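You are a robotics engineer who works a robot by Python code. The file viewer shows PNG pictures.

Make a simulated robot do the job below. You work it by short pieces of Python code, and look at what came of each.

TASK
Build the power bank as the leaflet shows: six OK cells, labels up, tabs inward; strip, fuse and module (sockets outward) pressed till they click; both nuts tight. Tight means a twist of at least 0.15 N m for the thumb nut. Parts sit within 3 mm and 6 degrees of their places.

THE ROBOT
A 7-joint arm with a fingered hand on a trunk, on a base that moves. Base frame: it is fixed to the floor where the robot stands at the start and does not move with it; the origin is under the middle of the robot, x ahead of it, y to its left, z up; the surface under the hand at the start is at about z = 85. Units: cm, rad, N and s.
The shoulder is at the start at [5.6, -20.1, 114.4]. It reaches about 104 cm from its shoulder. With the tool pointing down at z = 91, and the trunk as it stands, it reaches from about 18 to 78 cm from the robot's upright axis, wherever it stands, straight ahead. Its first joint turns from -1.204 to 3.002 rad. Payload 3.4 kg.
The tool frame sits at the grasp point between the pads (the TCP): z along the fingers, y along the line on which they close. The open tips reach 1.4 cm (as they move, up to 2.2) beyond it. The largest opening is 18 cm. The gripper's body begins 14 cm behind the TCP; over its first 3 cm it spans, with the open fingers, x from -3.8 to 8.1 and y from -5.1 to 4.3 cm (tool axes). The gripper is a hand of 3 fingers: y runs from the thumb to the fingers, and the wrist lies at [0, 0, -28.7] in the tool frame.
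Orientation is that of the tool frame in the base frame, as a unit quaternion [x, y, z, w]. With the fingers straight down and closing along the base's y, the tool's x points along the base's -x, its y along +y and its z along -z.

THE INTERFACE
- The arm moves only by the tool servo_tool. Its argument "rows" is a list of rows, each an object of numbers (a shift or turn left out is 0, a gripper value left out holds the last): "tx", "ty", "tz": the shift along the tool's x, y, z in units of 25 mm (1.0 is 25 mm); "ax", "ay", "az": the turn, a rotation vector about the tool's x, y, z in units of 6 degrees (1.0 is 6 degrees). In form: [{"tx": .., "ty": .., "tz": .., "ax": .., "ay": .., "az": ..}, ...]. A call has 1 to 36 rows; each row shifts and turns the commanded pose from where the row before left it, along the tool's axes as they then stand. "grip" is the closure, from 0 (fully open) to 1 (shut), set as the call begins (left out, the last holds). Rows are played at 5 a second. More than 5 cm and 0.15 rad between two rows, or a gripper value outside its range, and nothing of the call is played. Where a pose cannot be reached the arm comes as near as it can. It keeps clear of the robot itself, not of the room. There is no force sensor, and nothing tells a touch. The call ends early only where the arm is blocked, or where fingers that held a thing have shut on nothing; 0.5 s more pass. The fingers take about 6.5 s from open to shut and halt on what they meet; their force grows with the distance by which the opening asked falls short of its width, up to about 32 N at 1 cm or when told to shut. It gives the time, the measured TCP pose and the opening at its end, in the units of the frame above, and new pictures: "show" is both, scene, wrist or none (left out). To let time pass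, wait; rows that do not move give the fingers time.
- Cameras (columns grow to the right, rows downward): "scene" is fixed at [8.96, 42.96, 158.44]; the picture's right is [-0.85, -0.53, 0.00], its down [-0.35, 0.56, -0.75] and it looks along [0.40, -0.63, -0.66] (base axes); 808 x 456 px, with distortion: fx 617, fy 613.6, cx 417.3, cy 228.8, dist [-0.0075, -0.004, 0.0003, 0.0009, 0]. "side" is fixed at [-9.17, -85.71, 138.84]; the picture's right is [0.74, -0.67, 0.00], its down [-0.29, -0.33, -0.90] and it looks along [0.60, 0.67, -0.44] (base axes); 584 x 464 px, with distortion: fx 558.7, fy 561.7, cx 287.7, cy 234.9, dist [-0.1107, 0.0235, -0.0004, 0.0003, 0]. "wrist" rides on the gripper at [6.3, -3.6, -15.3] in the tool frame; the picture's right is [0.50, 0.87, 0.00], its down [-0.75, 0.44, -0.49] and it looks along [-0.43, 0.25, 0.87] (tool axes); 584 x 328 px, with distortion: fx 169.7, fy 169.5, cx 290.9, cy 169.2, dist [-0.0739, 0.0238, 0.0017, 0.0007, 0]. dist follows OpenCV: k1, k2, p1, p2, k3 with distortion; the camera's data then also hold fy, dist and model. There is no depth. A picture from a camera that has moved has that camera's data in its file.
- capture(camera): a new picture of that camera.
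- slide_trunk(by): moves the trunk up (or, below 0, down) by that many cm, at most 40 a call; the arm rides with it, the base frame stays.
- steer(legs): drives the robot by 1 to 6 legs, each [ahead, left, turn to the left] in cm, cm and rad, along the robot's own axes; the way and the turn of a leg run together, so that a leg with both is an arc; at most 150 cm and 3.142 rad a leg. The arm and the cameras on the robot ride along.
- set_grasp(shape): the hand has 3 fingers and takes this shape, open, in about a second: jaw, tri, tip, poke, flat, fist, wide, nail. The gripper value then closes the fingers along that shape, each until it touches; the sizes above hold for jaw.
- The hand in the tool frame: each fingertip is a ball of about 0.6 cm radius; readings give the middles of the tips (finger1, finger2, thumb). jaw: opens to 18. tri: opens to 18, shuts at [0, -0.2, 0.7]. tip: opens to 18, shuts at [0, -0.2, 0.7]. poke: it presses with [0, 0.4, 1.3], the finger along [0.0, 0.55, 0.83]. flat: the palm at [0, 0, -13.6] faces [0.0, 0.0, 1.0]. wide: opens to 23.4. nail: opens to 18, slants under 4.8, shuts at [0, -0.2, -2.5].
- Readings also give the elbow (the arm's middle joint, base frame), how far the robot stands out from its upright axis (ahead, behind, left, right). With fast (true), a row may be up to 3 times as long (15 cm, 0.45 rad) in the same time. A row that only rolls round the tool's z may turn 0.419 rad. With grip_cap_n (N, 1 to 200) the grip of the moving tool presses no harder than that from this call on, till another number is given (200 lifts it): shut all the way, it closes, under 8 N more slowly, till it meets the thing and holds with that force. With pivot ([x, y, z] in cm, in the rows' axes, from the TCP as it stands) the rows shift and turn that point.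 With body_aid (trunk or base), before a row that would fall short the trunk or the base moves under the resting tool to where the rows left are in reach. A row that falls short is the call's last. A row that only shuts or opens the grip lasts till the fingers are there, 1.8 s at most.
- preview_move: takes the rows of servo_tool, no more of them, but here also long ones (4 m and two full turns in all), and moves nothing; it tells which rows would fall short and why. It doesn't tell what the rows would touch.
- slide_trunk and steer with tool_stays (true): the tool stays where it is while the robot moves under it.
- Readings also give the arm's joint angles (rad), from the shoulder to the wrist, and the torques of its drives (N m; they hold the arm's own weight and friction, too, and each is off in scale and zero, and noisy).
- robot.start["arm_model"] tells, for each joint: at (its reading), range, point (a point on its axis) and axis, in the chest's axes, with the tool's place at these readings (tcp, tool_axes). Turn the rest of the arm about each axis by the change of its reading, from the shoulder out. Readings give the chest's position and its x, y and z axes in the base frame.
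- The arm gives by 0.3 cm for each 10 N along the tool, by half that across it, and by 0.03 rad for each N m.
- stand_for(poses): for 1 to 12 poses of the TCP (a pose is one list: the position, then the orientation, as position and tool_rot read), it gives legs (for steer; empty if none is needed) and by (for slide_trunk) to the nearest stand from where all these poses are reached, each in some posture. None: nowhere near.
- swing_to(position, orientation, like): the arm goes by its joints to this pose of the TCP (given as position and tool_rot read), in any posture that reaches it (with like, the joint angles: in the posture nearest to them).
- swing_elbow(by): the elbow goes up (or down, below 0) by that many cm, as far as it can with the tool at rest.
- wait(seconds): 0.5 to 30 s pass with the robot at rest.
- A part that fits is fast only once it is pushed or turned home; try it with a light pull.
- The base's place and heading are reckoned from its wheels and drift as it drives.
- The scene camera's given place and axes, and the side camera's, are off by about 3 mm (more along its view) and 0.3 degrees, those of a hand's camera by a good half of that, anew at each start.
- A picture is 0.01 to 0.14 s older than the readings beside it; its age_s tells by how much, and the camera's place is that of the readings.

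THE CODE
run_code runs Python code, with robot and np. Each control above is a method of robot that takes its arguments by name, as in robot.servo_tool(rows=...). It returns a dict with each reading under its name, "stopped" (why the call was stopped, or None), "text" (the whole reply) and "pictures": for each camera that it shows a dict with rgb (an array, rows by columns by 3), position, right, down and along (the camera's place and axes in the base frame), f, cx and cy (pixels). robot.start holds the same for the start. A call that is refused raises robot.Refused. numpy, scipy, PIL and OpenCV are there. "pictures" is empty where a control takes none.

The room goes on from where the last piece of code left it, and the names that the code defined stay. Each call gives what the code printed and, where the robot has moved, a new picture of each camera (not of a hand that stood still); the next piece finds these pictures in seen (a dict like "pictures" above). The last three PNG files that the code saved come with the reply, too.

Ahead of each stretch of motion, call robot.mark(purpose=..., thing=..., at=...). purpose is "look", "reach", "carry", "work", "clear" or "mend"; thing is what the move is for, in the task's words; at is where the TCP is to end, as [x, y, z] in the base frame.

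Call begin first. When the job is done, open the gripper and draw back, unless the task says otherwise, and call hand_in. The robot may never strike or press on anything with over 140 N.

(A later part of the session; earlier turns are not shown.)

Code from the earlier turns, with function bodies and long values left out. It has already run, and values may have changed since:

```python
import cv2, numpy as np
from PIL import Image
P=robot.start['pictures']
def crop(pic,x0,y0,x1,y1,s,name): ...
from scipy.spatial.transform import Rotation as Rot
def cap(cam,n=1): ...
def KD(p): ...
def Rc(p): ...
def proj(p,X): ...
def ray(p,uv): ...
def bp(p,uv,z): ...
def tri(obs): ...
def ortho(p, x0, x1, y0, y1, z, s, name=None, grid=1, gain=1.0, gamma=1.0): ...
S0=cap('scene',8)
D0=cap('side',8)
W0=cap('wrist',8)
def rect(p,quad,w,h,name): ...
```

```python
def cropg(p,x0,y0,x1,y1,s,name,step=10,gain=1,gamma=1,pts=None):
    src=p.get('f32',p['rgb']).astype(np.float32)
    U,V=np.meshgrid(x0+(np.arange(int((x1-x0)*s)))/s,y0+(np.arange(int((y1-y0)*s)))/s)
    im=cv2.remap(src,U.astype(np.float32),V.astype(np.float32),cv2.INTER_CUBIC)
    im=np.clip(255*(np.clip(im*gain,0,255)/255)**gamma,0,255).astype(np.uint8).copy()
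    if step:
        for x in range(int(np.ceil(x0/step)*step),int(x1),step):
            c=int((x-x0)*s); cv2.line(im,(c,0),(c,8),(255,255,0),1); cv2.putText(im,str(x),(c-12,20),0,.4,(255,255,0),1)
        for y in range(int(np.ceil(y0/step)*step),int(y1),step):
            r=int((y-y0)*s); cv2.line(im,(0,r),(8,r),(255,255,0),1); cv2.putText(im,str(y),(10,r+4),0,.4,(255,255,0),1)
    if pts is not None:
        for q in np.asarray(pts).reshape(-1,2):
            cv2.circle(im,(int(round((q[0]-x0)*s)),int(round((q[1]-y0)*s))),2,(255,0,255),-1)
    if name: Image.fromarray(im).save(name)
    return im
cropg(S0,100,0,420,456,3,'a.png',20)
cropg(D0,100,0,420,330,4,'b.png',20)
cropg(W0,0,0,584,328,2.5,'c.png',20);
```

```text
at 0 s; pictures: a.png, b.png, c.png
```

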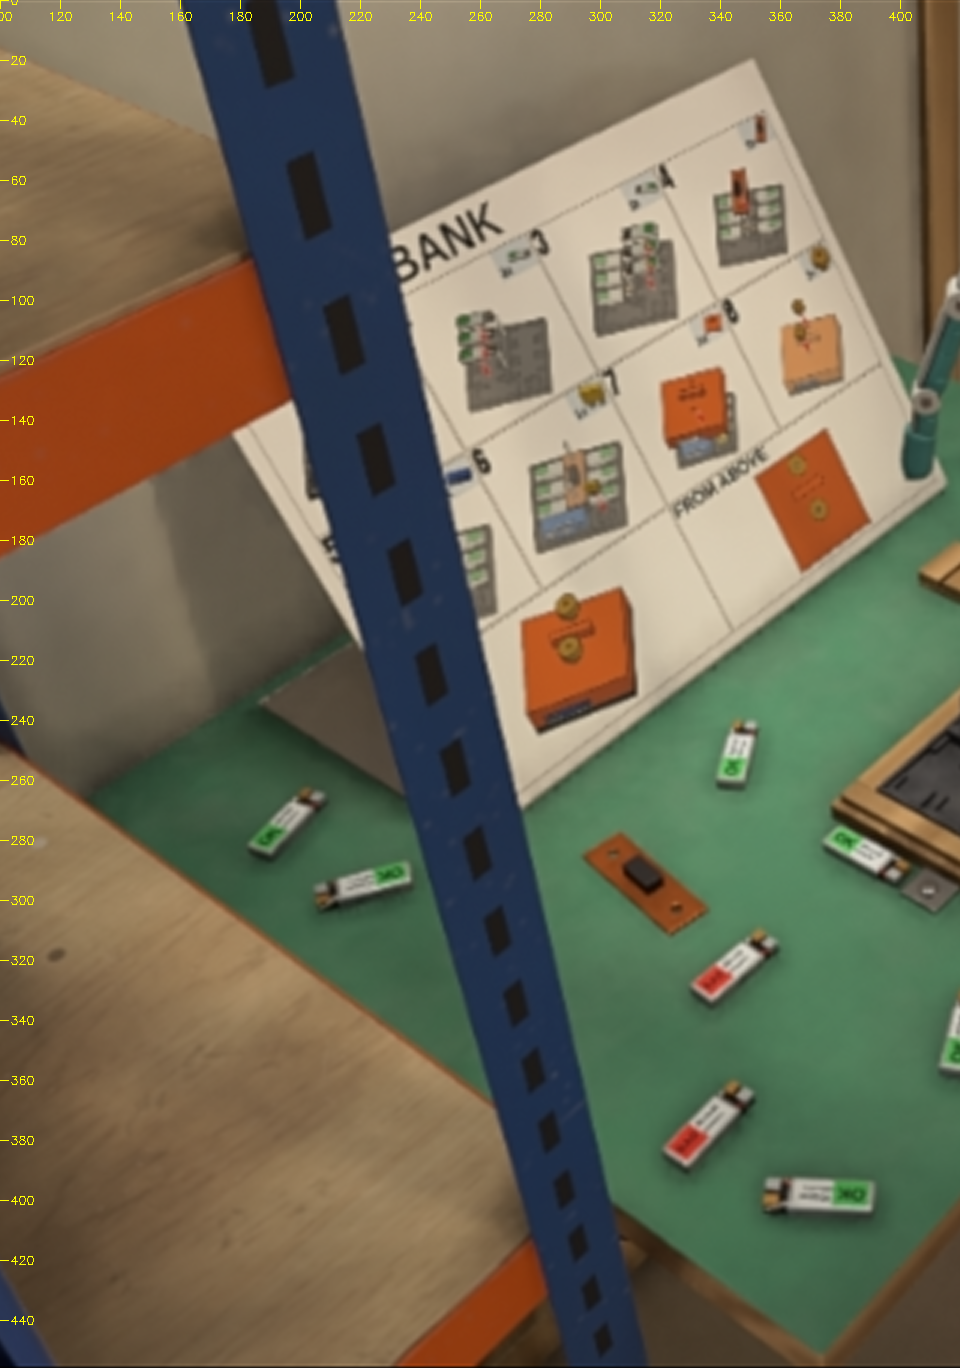

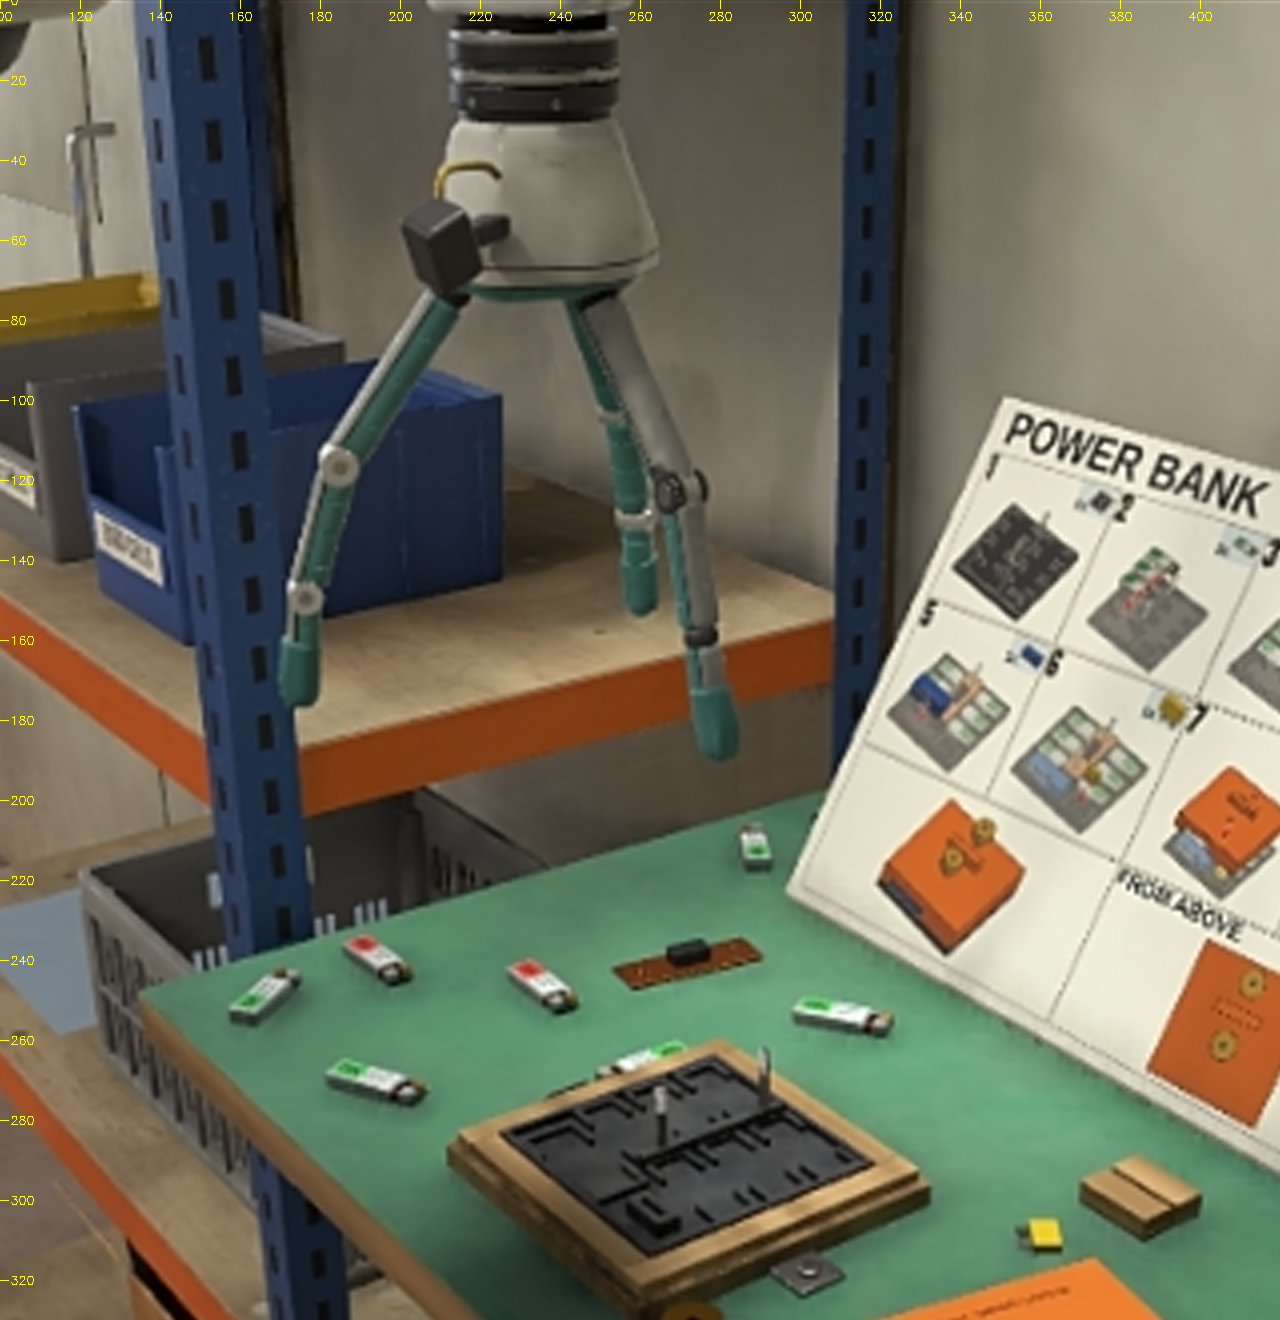

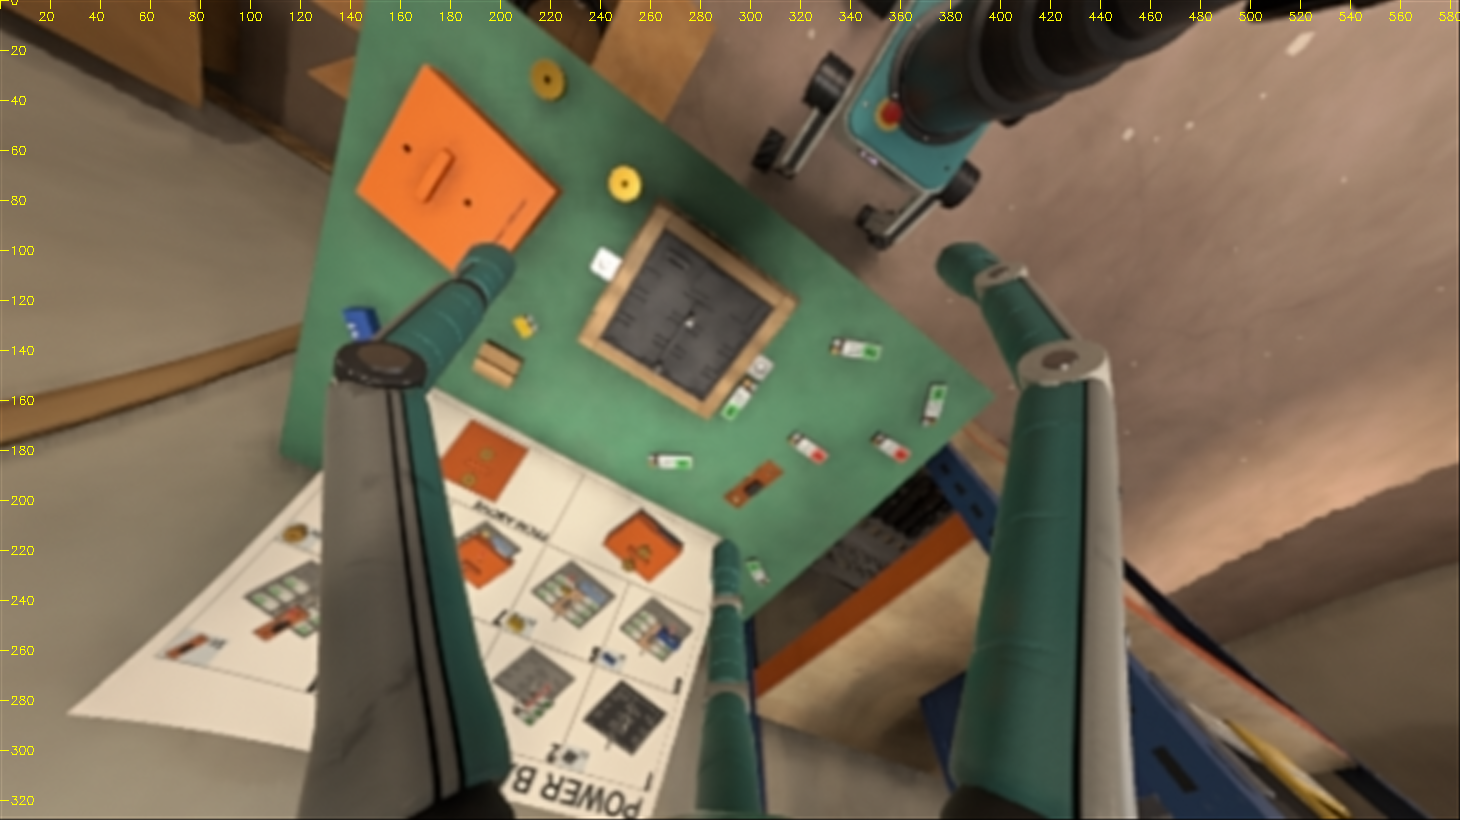

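```python
def blob(p,uv,r,kind):
    im=p.get('f32',p['rgb']).astype(np.float32)
    u,v=uv
    for it in range(3):
        x0,y0=int(round(u))-r,int(round(v))-r
        c=im[y0:y0+2*r+1,x0:x0+2*r+1]
        R,G,B=c[...,0],c[...,1],c[...,2]
        if kind=='dark': w=-(R+G+B)
        elif kind=='bright': w=R+G+B
        elif kind=='red': w=R-G
        elif kind=='green': w=G-(R+B)/2
        elif kind=='yellow': w=R-B
        Y,X=np.mgrid[y0:y0+2*r+1,x0:x0+2*r+1]
        m=(X-u)**2+(Y-v)**2<=r*r+.5
        lo=np.median(w[m]) if kind in('dark','bright') else np.percentile(w[m],40); hi=w[m].max()
        w=np.clip((w-(lo+.35*(hi-lo)))/(hi-lo),0,.35 if kind not in ('dark','bright') else 1)*m
        u,v=(w*X).sum()/w.sum(),(w*Y).sum()/w.sum()
    return np.array([u,v])
feat={
'nutA':('dark',2,(512.3,241.8),(273.2,330.2),(249.8,73.5)),
'nutB':('dark',2,(550.8,222.7),(290.3,364.8),(218.8,31.8)),
'lidH1':('dark',3,(500.8,191.7),(357.8,340.3),(187,81)),
'lidH2':('dark',3,None,(378,361.2),(162.8,59.3)),
'bad1':('red',6,(338,327),(232,242),(327.5,182)),
'bad2':('red',6,(329,382),(191,236),(361,181.5)),
'ok1':('green',5,(344,256),(304,251),(273.5,185)),
'ok2':('green',5,(420,351),(187,267),(348.5,140.5)),
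'ok3':('green',5,(384,398),(163,250),(375,157)),
'ok4':('green',5,(231,292),(289,212),(301.5,226.5)),
'fuse':('yellow',5,(440,203.5),(361,308.5),(210,131)),
'screwL':('bright',2,(409.3,296.5),None,None),
}
OBS={}
for k,(kind,r,*uv) in feat.items():
    o=[(c,blob(p,u,r if c!='W' else min(r,4),kind)) for c,p,u in zip('SDW',(S0,D0,W0),uv) if u is not None]
    if len(o)>1:
        OBS[k]=o
        X,e=tri([({'S':S0,'D':D0,'W':W0}[c],u) for c,u in o]); print(k,X.round(2),e)
man={'leafTR':[(351,19.5),(518.7,146.3),(27,285)],'leafBR':[(415.3,161),(444.6,305.5),None],'leafTL':[None,(351,99),None],
'tabNL':[(374,451.5),(135,248),(397.5,158.6)],'tabNR':[(595.5,198),(337.5,441),None],
'lidc1':[(507.3,216.8),(309,333.8),(223,76)],'lidc2':[(550.3,190.8),(348.7,379.8),(170,25.5)],'lidc3':[(503.7,162.8),(417.8,356.4),(142.3,76.3)],'lidc4':[(460,188.3),(373.5,314.3),None],
'stud1':[(450,246),(265.2,272.2),(275.8,129)],'stud2':[(421.7,232),(291.2,262.2),(263,147.5)]}
for k,uv in man.items():
    o=[(c,np.array(u)) for c,u in zip('SDW',uv) if u is not None]
    if len(o)>1:
        OBS[k]=o
        X,e=tri([({'S':S0,'D':D0,'W':W0}[c],u) for c,u in o]); print(k,X.round(2),e)
def Tq(r): return np.array(r['position'],float),Rot.from_quat(r['tool_rot']).as_matrix()
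p0,R0=Tq(robot.start)
tips=p0+np.array(robot.start['fingertips'])@R0.T
print(tips)
cropg(S0,390,120,540,210,8,'a.png',10,pts=proj(S0,tips))
cropg(D0,160,130,300,200,8,'b.png',10,pts=proj(D0,tips))
cropg(W0,170,80,420,240,5,'c.png',10,pts=proj(W0,tips));
```

```text
nutA [ 36.72 -31.04  87.14] [array([-2.32, -2.09]), array([-0.51,  1.41]), array([ 1.09, -1.37])]
nutB [ 33.07 -39.06  87.18] [array([-2.42, -1.9 ]), array([-0.65,  1.56]), array([ 1. , -1.7])]
lidH1 [ 44.22 -41.96  87.57] [array([-1.87, -1.75]), array([-0.26,  0.88]), array([ 0.95, -1.48])]
lidH2 [ 42.91 -47.25  87.67] [array([ 0.72, -0.41]), array([ 0.53, -0.31])]
bad1 [51.07 -1.18 86.11] [array([-1.96, -2.87]), array([-0.4 ,  1.51]), array([ 0.96, -0.48])]
bad2 [46.25  7.09 86.05] [array([-2.34, -3.1 ]), array([-0.48,  1.66]), array([ 1.06, -0.38])]
ok1 [ 59.61 -13.96  86.28] [array([-1.85, -2.94]), array([-0.25,  1.14]), array([ 1.05, -0.96])]
ok2 [38.35 -3.95 86.22] [array([-3.08, -3.29]), array([-0.85,  1.91]), array([ 1.25, -0.79])]
ok3 [38.37  5.44 86.23] [array([-1.93, -2.37]), array([-0.24,  1.52]), array([ 1.14, -0.25])]
ok4 [70.17  2.04 86.09] [array([-1.13, -3.05]), array([0.22, 1.56]), array([ 1.21, -0.24])]
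fuse [ 53.18 -34.91  85.87] [array([-1.39, -2.19]), array([-0.19,  0.94]), array([ 1.14, -0.94])]
leafTR [ 79.03 -45.36 111.64] [array([-0.57, -1.25]), array([-0.51,  0.06]), array([ 1.67, -1.91])]
leafBR [ 64.17 -44.07  85.8 ] [array([-0.78, -1.62]), array([-1.35,  1.65])]
tabNL [35.44 12.05 84.98] [array([-3.72, -3.85]), array([-0.78,  2.05]), array([ 1.52, -0.57])]
tabNR [ 28.99 -52.26  85.34] [array([-0.78, -0.91]), array([-1.36,  1.22])]
lidc1 [ 39.88 -35.75  87.6 ] [array([-1.84, -0.79]), array([-0.81,  0.58]), array([-0.14, -1.3 ])]
lidc2 [ 36.58 -47.1   87.53] [array([-2.08, -1.7 ]), array([-0.66,  1.38]), array([ 0.76, -1.67])]
lidc3 [ 47.82 -50.47  87.62] [array([-1.79, -1.47]), array([-0.16,  0.55]), array([ 0.79, -1.7 ])]
lidc4 [ 51.08 -38.99  87.48] [array([-0.97, -1.68]), array([-1.52,  1.68])]
stud1 [ 43.39 -21.21  90.68] [array([-2.25, -2.54]), array([-0.59,  1.38]), array([ 1.05, -1.15])]
stud2 [ 48.83 -21.7   90.73] [array([-1.05, -2.38]), array([-1.13,  1.83]), array([0.54, 0.09])]
[[ 31.3186062  -15.2786062  110.04620279]
 [ 47.86869304 -15.30869304 110.07304261]
 [ 39.64860074 -29.67860074 110.0207428 ]]
at 0 s; pictures: a.png, b.png, c.png
```

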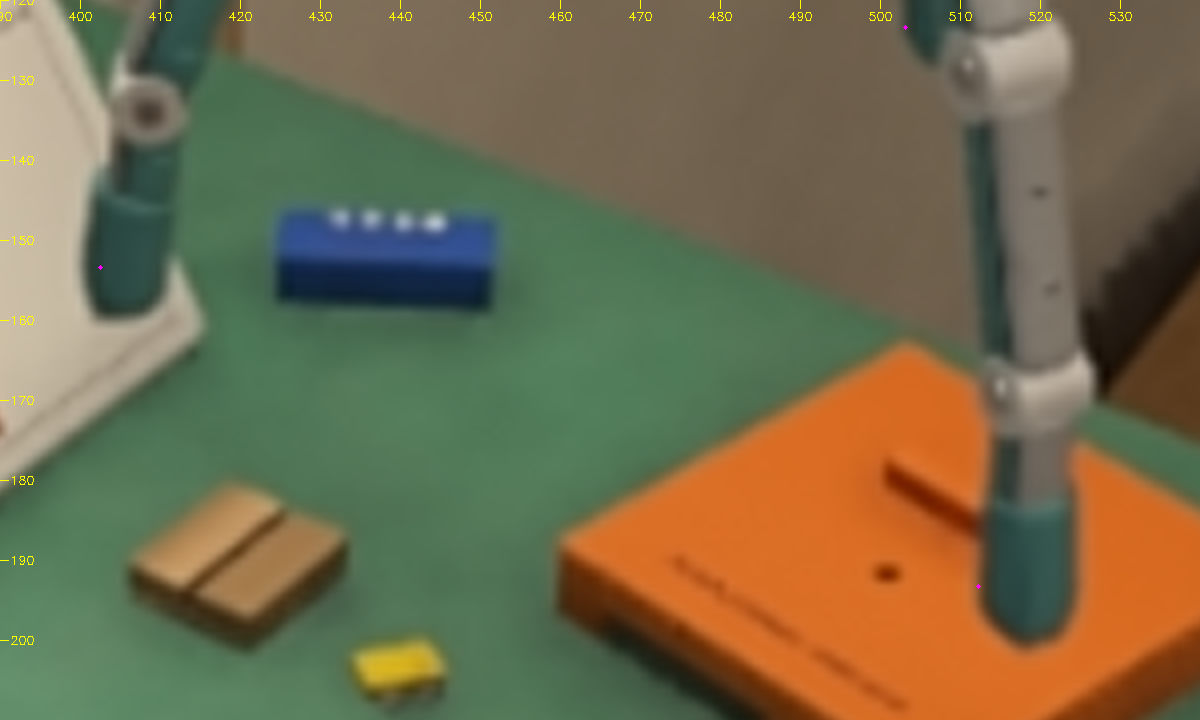

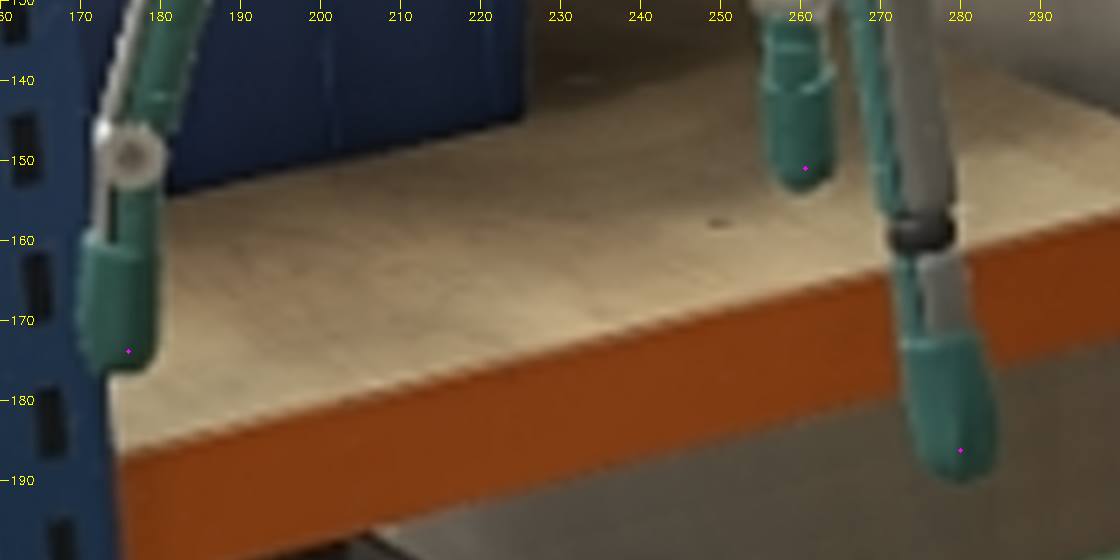

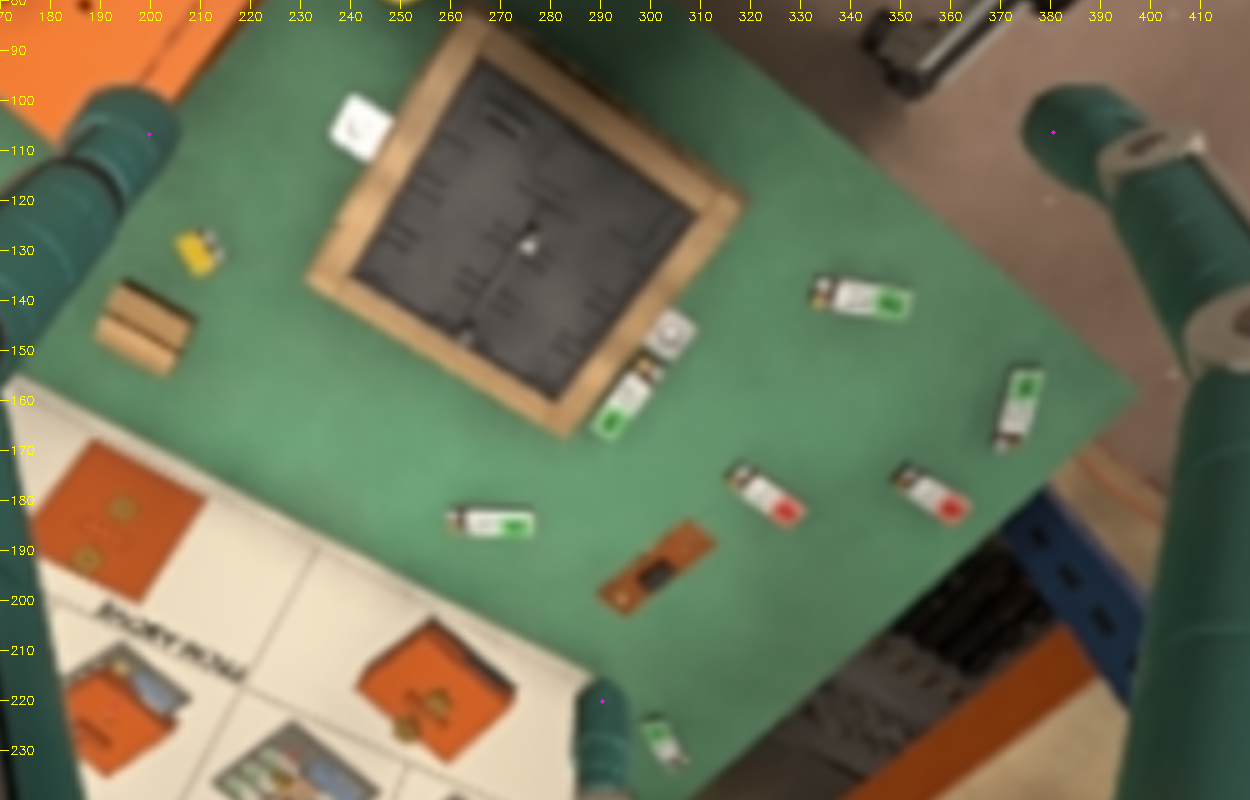

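```python
from scipy.optimize import least_squares
# nominal wrist camera in the tool frame
Wc0=(W0['position']-p0)@R0; WR0=Rc(W0)@R0
print(Wc0,WR0)
CAL={'S':np.zeros(6),'D':np.zeros(6),'W':np.zeros(6)}
for p,c in ((S0,'S'),(D0,'D'),(W0,'W')):
    p['kind']=c; p['raw']=(p['position'].copy(),Rc(p))
def adj(p,d):
    q=dict(p); c,R=p['raw']
    R2=Rot.from_rotvec(d[3:]).as_matrix()@R
    q['position']=c+d[:3]@R; q['right'],q['down'],q['along']=R2
    return q
def cal(p): return adj(p,CAL[p['kind']])
PIC={'S':S0,'D':D0,'W':W0}
KNOWN=[('S',tips[0],(518,195.3),1),('S',tips[1],(405.7,155.5),1),('D',tips[0],(175.3,173),1),('D',tips[1],(260.2,150.4),1),('D',tips[2],(279.6,185.8),1),
('W',tips[2],(199.3,106),1.5),('W',tips[0],(380.5,105.7),1.5),('W',tips[1],(290.5,219.9),1)]
def BA(verbose=True):
    names=list(OBS)
    X0=np.array([tri([(cal(PIC[c]),u) for c,u in OBS[k]])[0] for k in names])
    def res(v):
        d={'S':v[:6],'D':v[6:12],'W':v[12:18]}; X=v[18:].reshape(-1,3)
        cams={c:adj(p,d[p['kind']]) for c,p in PIC.items()}
        r=[]
        for k,x in zip(names,X):
            sg=0.8 if k in man else 0.3
            for c,u in OBS[k]: r+=list((proj(cams[c],x)-u)/sg)
        for c,x,u,sg in KNOWN: r+=list((proj(cams[c],x)-np.array(u))/sg)
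        s=np.array([.3,.3,.5,.0052,.0052,.0052])
        r+=list(d['S']/s)+list(d['D']/s)+list(d['W']/(s*.55))
        zs=np.array([X[names.index(k),2] for k in names if k[:2] in('ok','ba')]); r+=list((zs-zs.mean())/.03)
        return np.array(r)
    o=least_squares(res,np.r_[CAL['S'],CAL['D'],CAL['W'],X0.ravel()],loss='soft_l1')
    CAL['S'],CAL['D'],CAL['W']=o.x[:6],o.x[6:12],o.x[12:18]
    PT=dict(zip(names,o.x[18:].reshape(-1,3)))
    if verbose:
        print(o.cost,{k:v.round(4) for k,v in CAL.items()})
        for k in names: print(k,PT[k].round(2),[np.round(proj(cal(PIC[c]),PT[k])-u,1) for c,u in OBS[k]])
    return PT
np.set_printoptions(suppress=True,linewidth=160)
PT=BA()
a=ortho(cal(S0),35,54,-31,-9,87.2,55,'a.png',1,gain=1.5,gamma=.7)
a=ortho(cal(D0),35,54,-31,-9,87.2,55,'b.png',1,gain=1.5,gamma=.7)
a=ortho(cal(W0),35,54,-31,-9,87.2,55,'c.png',1,gain=1.3,gamma=.8)
print(robot.stand_for(poses=[[78,2,86,0,1,0,0]])['text'])
```

```text
[  6.27071462  -3.54928538 -15.35461857] [[ 4.99801771e-01  8.66139820e-01  3.88037308e-05]
 [-7.54350338e-01  4.35316209e-01 -4.91381080e-01]
 [-4.25621612e-01  2.45563862e-01  8.70944679e-01]]
21.49479453236022 {'S': array([-0.1712, -0.0942,  0.7478, -0.0033,  0.0045, -0.005 ]), 'D': array([ 0.0294, -0.0656, -0.2294,  0.0021, -0.0014,  0.003 ]), 'W': array([-0.0063,  0.0164,  0.0505,  0.0017, -0.0027, -0.0007])}
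nutA [ 37.11 -31.    87.  ] [array([-0.,  0.]), array([ 0., -0.]), array([ 0., -0.])]
nutB [ 33.47 -39.04  87.02] [array([-0. , -0.1]), array([-0.1,  0. ]), array([-0.,  0.])]
lidH1 [ 44.66 -41.96  87.38] [array([0. , 0.1]), array([ 0.1, -0.1]), array([ 0. , -0.1])]
lidH2 [ 43.11 -47.3   87.37] [array([ 0., -0.]), array([ 0.1, -0. ])]
bad1 [51.38 -1.17 86.15] [array([ 0. , -0.1]), array([-0.1, -0.2]), array([-0.,  0.])]
bad2 [46.53  7.06 86.15] [array([ 0.1, -0.1]), array([-0.1, -0.2]), array([0. , 0.1])]
ok1 [ 59.98 -13.94  86.17] [array([-0.2, -0.1]), array([-0. ,  0.2]), array([ 0.1, -0.5])]
ok2 [38.67 -3.93 86.17] [array([-0.4, -0.2]), array([-0.3,  0.4]), array([ 0. , -0.2])]
ok3 [38.72  5.47 86.17] [array([0.3, 1.3]), array([ 0.5, -0.1]), array([-0.2,  0.3])]
ok4 [70.47  2.09 86.16] [array([0.1, 0. ]), array([0.2, 0. ]), array([0.5, 0.2])]
fuse [ 53.64 -34.91  85.7 ] [array([ 0.1, -0. ]), array([ 0.1, -0. ]), array([0.2, 0.1])]
leafTR [ 79.53 -45.41 111.6 ] [array([-0.2,  0.1]), array([-0.1, -0. ]), array([-0.1, -0.2])]
leafBR [ 64.86 -44.17  85.71] [array([-0.2, -0.4]), array([-0.2,  0.3])]
tabNL [35.7  11.97 85.02] [array([-0.3, -0.2]), array([-0.2,  0.3]), array([ 0.2, -0.3])]
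tabNR [ 29.63 -52.3   84.97] [array([0.5, 0.8]), array([ 0.4, -0.3])]
lidc1 [ 40.31 -35.77  87.38] [array([0.2, 1.3]), array([-0.1, -0.3]), array([-1.3,  0.1])]
lidc2 [ 37.01 -47.11  87.33] [array([ 0.1, -0.1]), array([-0.2,  0.1]), array([-0.2,  0.2])]
lidc3 [ 48.3  -50.52  87.39] [array([-0.1,  0.3]), array([ 0.1, -0.2]), array([-0.1, -0.2])]
lidc4 [ 51.73 -39.04  87.34] [array([-0.2, -0.3]), array([-0.2,  0.2])]
stud1 [ 43.75 -21.16  90.59] [array([-0.2, -0.2]), array([-0.2,  0.1]), array([-0. , -0.2])]
stud2 [ 49.29 -21.62  90.64] [array([ 0.2, -0.1]), array([-0.6,  0.4]), array([-0.5,  1.4])]
legs: [[15.0, 7.5, 0.0]]
by: 0.0
at 0 s; pictures: scene, wrist, side, a.png, b.png, c.png
```

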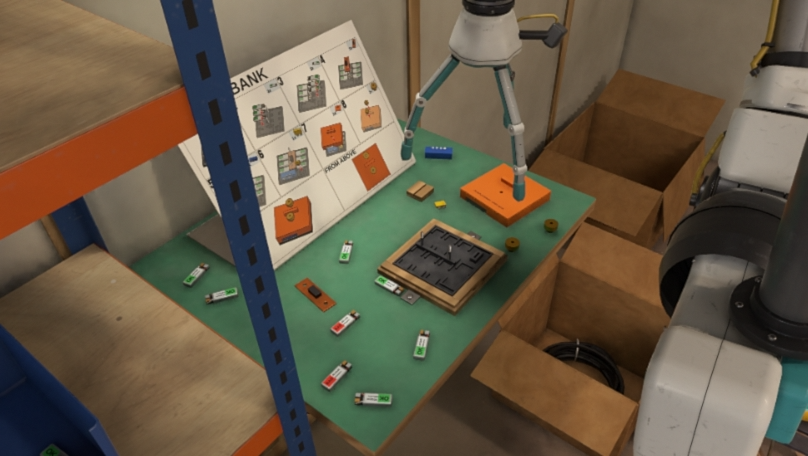

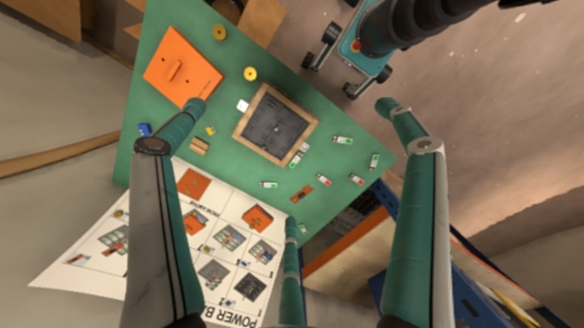

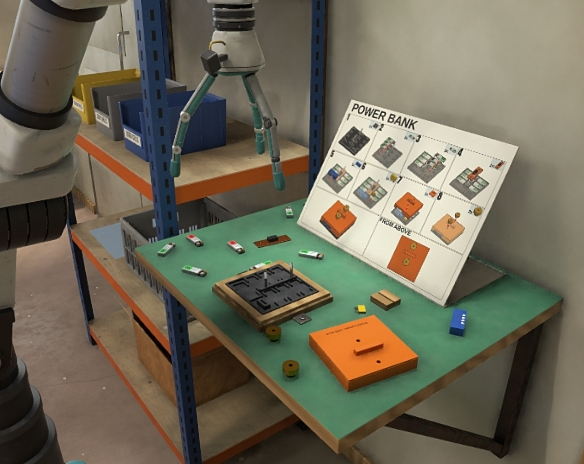

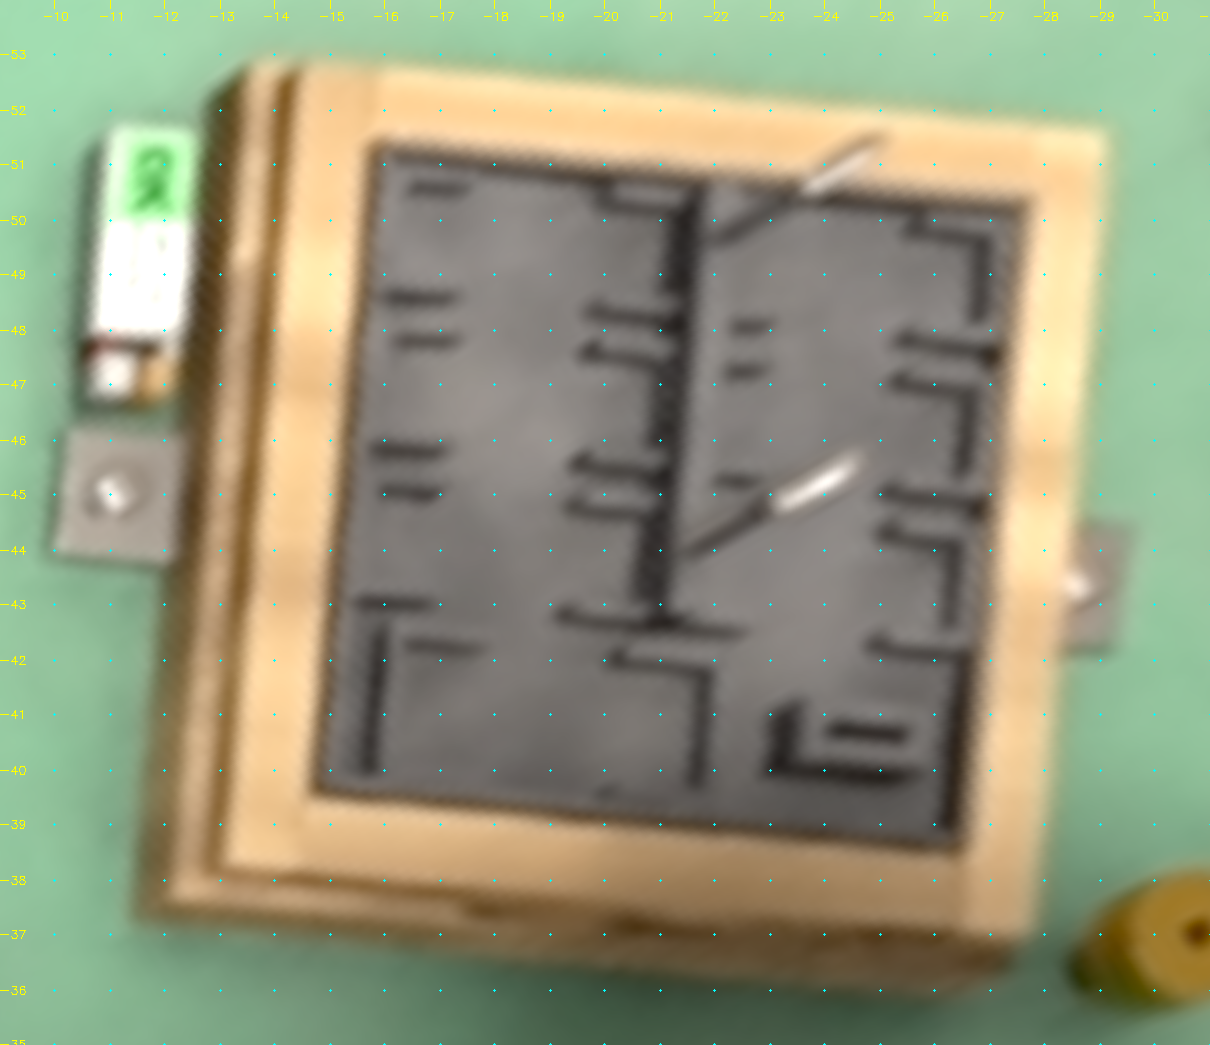

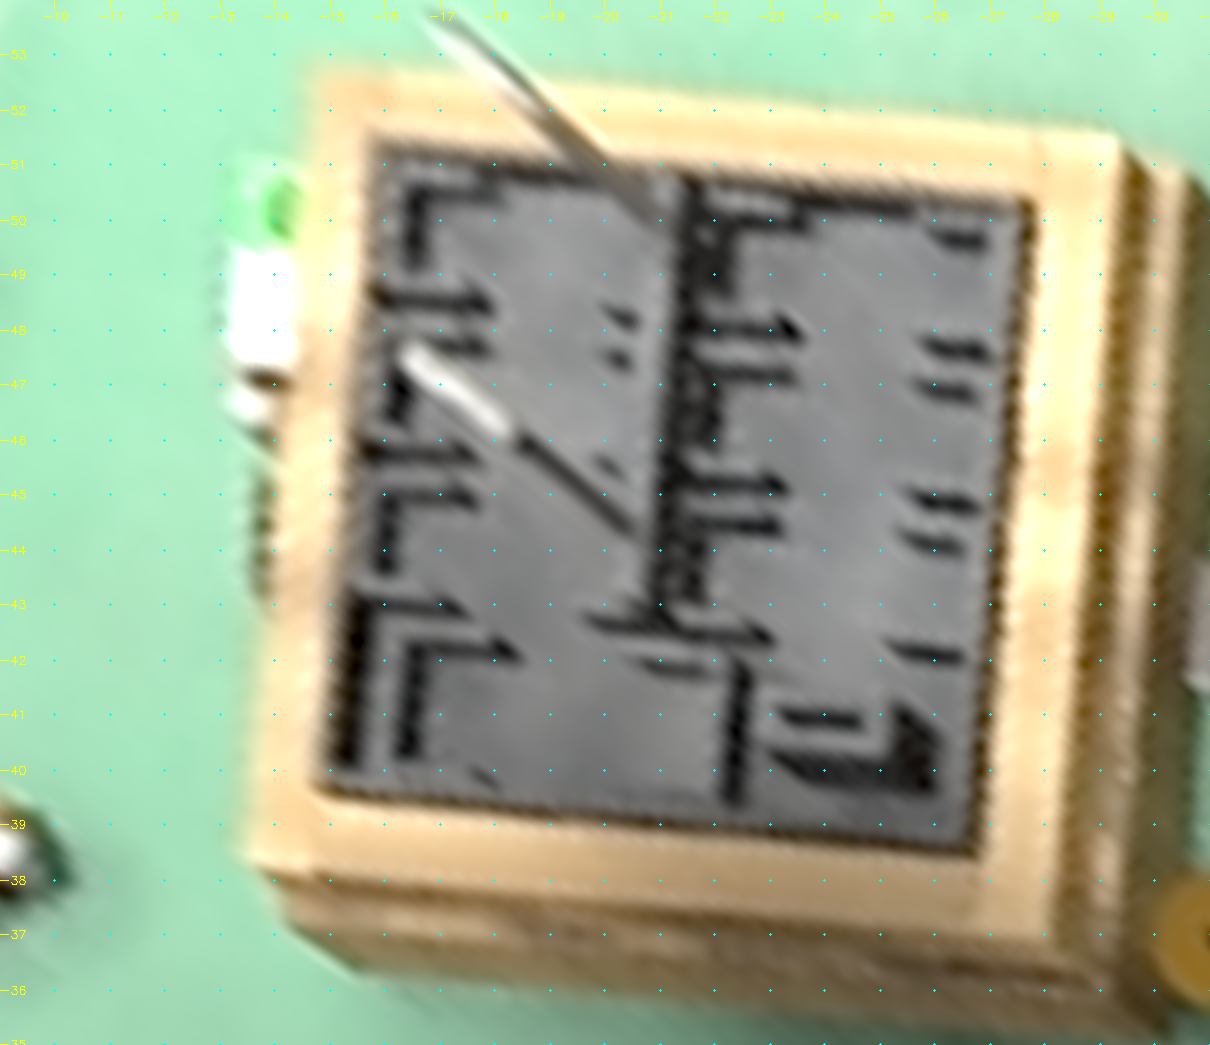

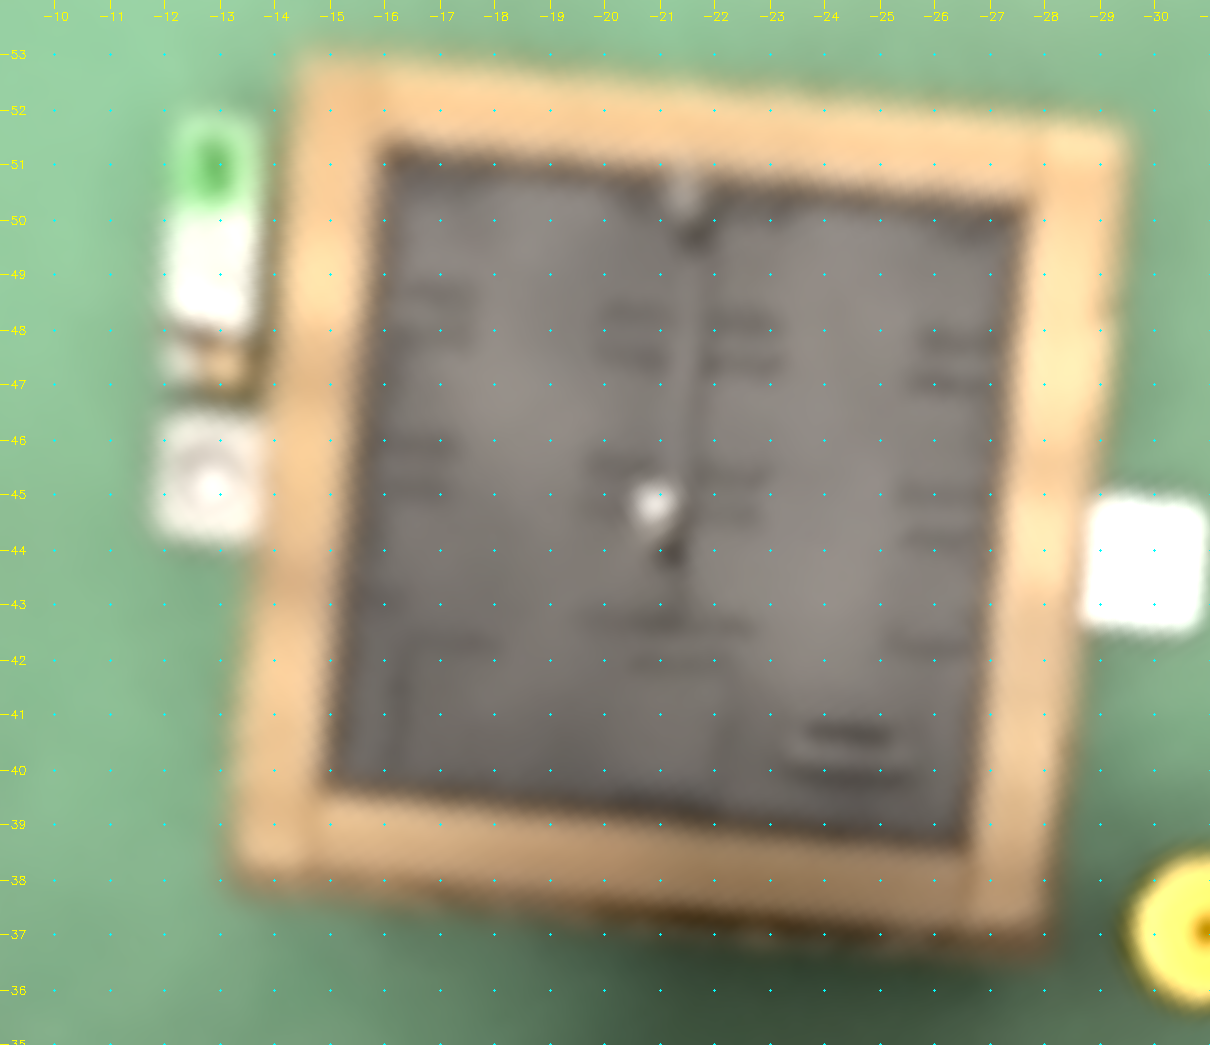

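```python
def Rz(deg): return Rot.from_euler('z',deg,degrees=True).as_matrix()
def plane(p,O,R,u0,u1,v0,v1,s,name=None,grid=1,gain=1.0,gamma=1.0,lines=None):
    # picture of the plane O + u*R[:,0] + v*R[:,1]; up=+u, left=+v
    q=dict(p); q['position']=(p['position']-np.array(O))@R
    q['right'],q['down'],q['along']=Rc(p)@R
    im=ortho(q,u0,u1,v0,v1,0,s,None,grid,gain,gamma)
    if lines is not None:
        for L in lines:
            X=bp(q,proj(q,np.array(L,float)),0)
            pts=np.c_[(v1-X[:,1])*s-.5,(u1-X[:,0])*s-.5]
            cv2.polylines(im,[np.int32(pts*16)],False,(255,0,255),1,cv2.LINE_AA,4)
    if name: Image.fromarray(im).save(name)
    return im
def save(ims,name,ax=1):
    h=max(i.shape[1-ax] for i in ims)
    ims=[np.pad(i,((0,h-i.shape[0]) if ax==1 else (0,4),(0,4) if ax==1 else (0,h-i.shape[1]),(0,0))) for i in ims]
    im=np.concatenate(ims,ax)
    if name: Image.fromarray(im).save(name)
    return im
RD=np.diag([-1.,1,-1])
def Rt(yaw,tilt=None):
    R=Rz(yaw)@RD
    if tilt is not None: R=Rot.from_rotvec(np.radians(tilt)).as_matrix()@R
    return R
def row(pa,Ra,pb,Rb):
    t=Ra.T@(np.array(pb)-pa)/2.5; a=Rot.from_matrix(Ra.T@Rb).as_rotvec(degrees=True)/6
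    return dict(tx=float(t[0]),ty=float(t[1]),tz=float(t[2]),ax=float(a[0]),ay=float(a[1]),az=float(a[2]))
for tgt,yaw,tl in [((78,2.3,86.7),100,None),((78,2.3,86.7),100,(0,-15,0)),((78,2.3,86.7),100,(0,-25,0)),((71.3,3,86.7),55,None),((71.3,3,86.7),55,(0,-10,0)),((62,-49,87),30,None),((39.7,6.2,86.7),28,None),((33.5,-39,87),0,None)]:
    print(tgt,yaw,tl,robot.preview_move(rows=[row(p0,R0,tgt,Rt(yaw,tl))])['text'],'\n')
TO=np.array([44.95,-21.25,87.0]); TR=Rz(-5)
save([plane(cal(p),TO,TR,-7,7,-7,7,60,None,1,2,.8) for p in (S0,D0)],'a.png');
```

```text
(78, 2.3, 86.7) 100 None would fall short: row 1 (row 1: joint 1, 2 at its end (1 is at the shoulder); short by 26.4 cm and 0.908 rad; the last pose is in reach with the trunk moved by -5.0 cm; with body_aid the robot looks for a place from which the rows are in reach)
fingertips at the last pose, as now bent (base frame): [[74.6, -6.6, 86.2], [71.8, 9.8, 86.2], [87.4, 4.1, 86.2]] 

(78, 2.3, 86.7) 100 (0, -15, 0) would fall short: row 1 (row 1: joint 1, 2 at its end (1 is at the shoulder); short by 25.3 cm and 0.873 rad; another posture of the arm reaches the last pose; with body_aid the robot looks for a place from which the rows are in reach)
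fingertips at the last pose, as now bent (base frame): [[74.9, -6.6, 85.4], [72.2, 9.8, 84.6], [87.2, 4.1, 88.7]] 

(78, 2.3, 86.7) 100 (0, -25, 0) would fall short: row 1 (row 1: joint 1, 2 at its end (1 is at the shoulder); short by 25.2 cm and 0.89 rad; another posture of the arm reaches the last pose; with body_aid the robot looks for a place from which the rows are in reach)
fingertips at the last pose, as now bent (base frame): [[75.2, -6.6, 84.9], [72.6, 9.8, 83.6], [86.8, 4.1, 90.3]] 

(71.3, 3, 86.7) 55 None would fall short: row 1 (row 1: joint 1, 2 at its end (1 is at the shoulder); short by 22.1 cm and 0.454 rad; another posture of the arm reaches the last pose; with body_aid the robot looks for a place from which the rows are in reach)
fingertips at the last pose, as now bent (base frame): [[62.5, -0.9, 86.2], [72.1, 12.7, 86.2], [79.1, -2.4, 86.2]] 

(71.3, 3, 86.7) 55 (0, -10, 0) would fall short: row 1 (row 1: joint 1, 2 at its end (1 is at the shoulder); short by 20.8 cm and 0.436 rad; another posture of the arm reaches the last pose; with body_aid the robot looks for a place from which the rows are in reach)
fingertips at the last pose, as now bent (base frame): [[62.8, -0.9, 84.7], [72.2, 12.7, 86.3], [79.1, -2.4, 87.6]] 

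(62, -49, 87) 30 None every row is in reach
fingertips at the last pose, as now bent (base frame): [[52.3, -48.8, 86.5], [66.7, -40.6, 86.5], [66.7, -57.2, 86.5]] 

(39.7, 6.2, 86.7) 28 None would fall short: row 1 (row 1: joint 1, 2 at its end (1 is at the shoulder); short by 12.6 cm and 0.175 rad; another posture of the arm reaches the last pose; with body_aid the robot looks for a place from which the rows are in reach)
fingertips at the last pose, as now bent (base frame): [[30.0, 6.7, 86.1], [44.7, 14.5, 86.1], [44.1, -2.1, 86.1]] 

(33.5, -39, 87) 0 None every row is in reach
fingertips at the last pose, as now bent (base frame): [[25.1, -34.0, 86.4], [41.7, -34.1, 86.5], [33.4, -48.5, 86.5]]
at 0 s; pictures: scene, wrist, side, a.png
```

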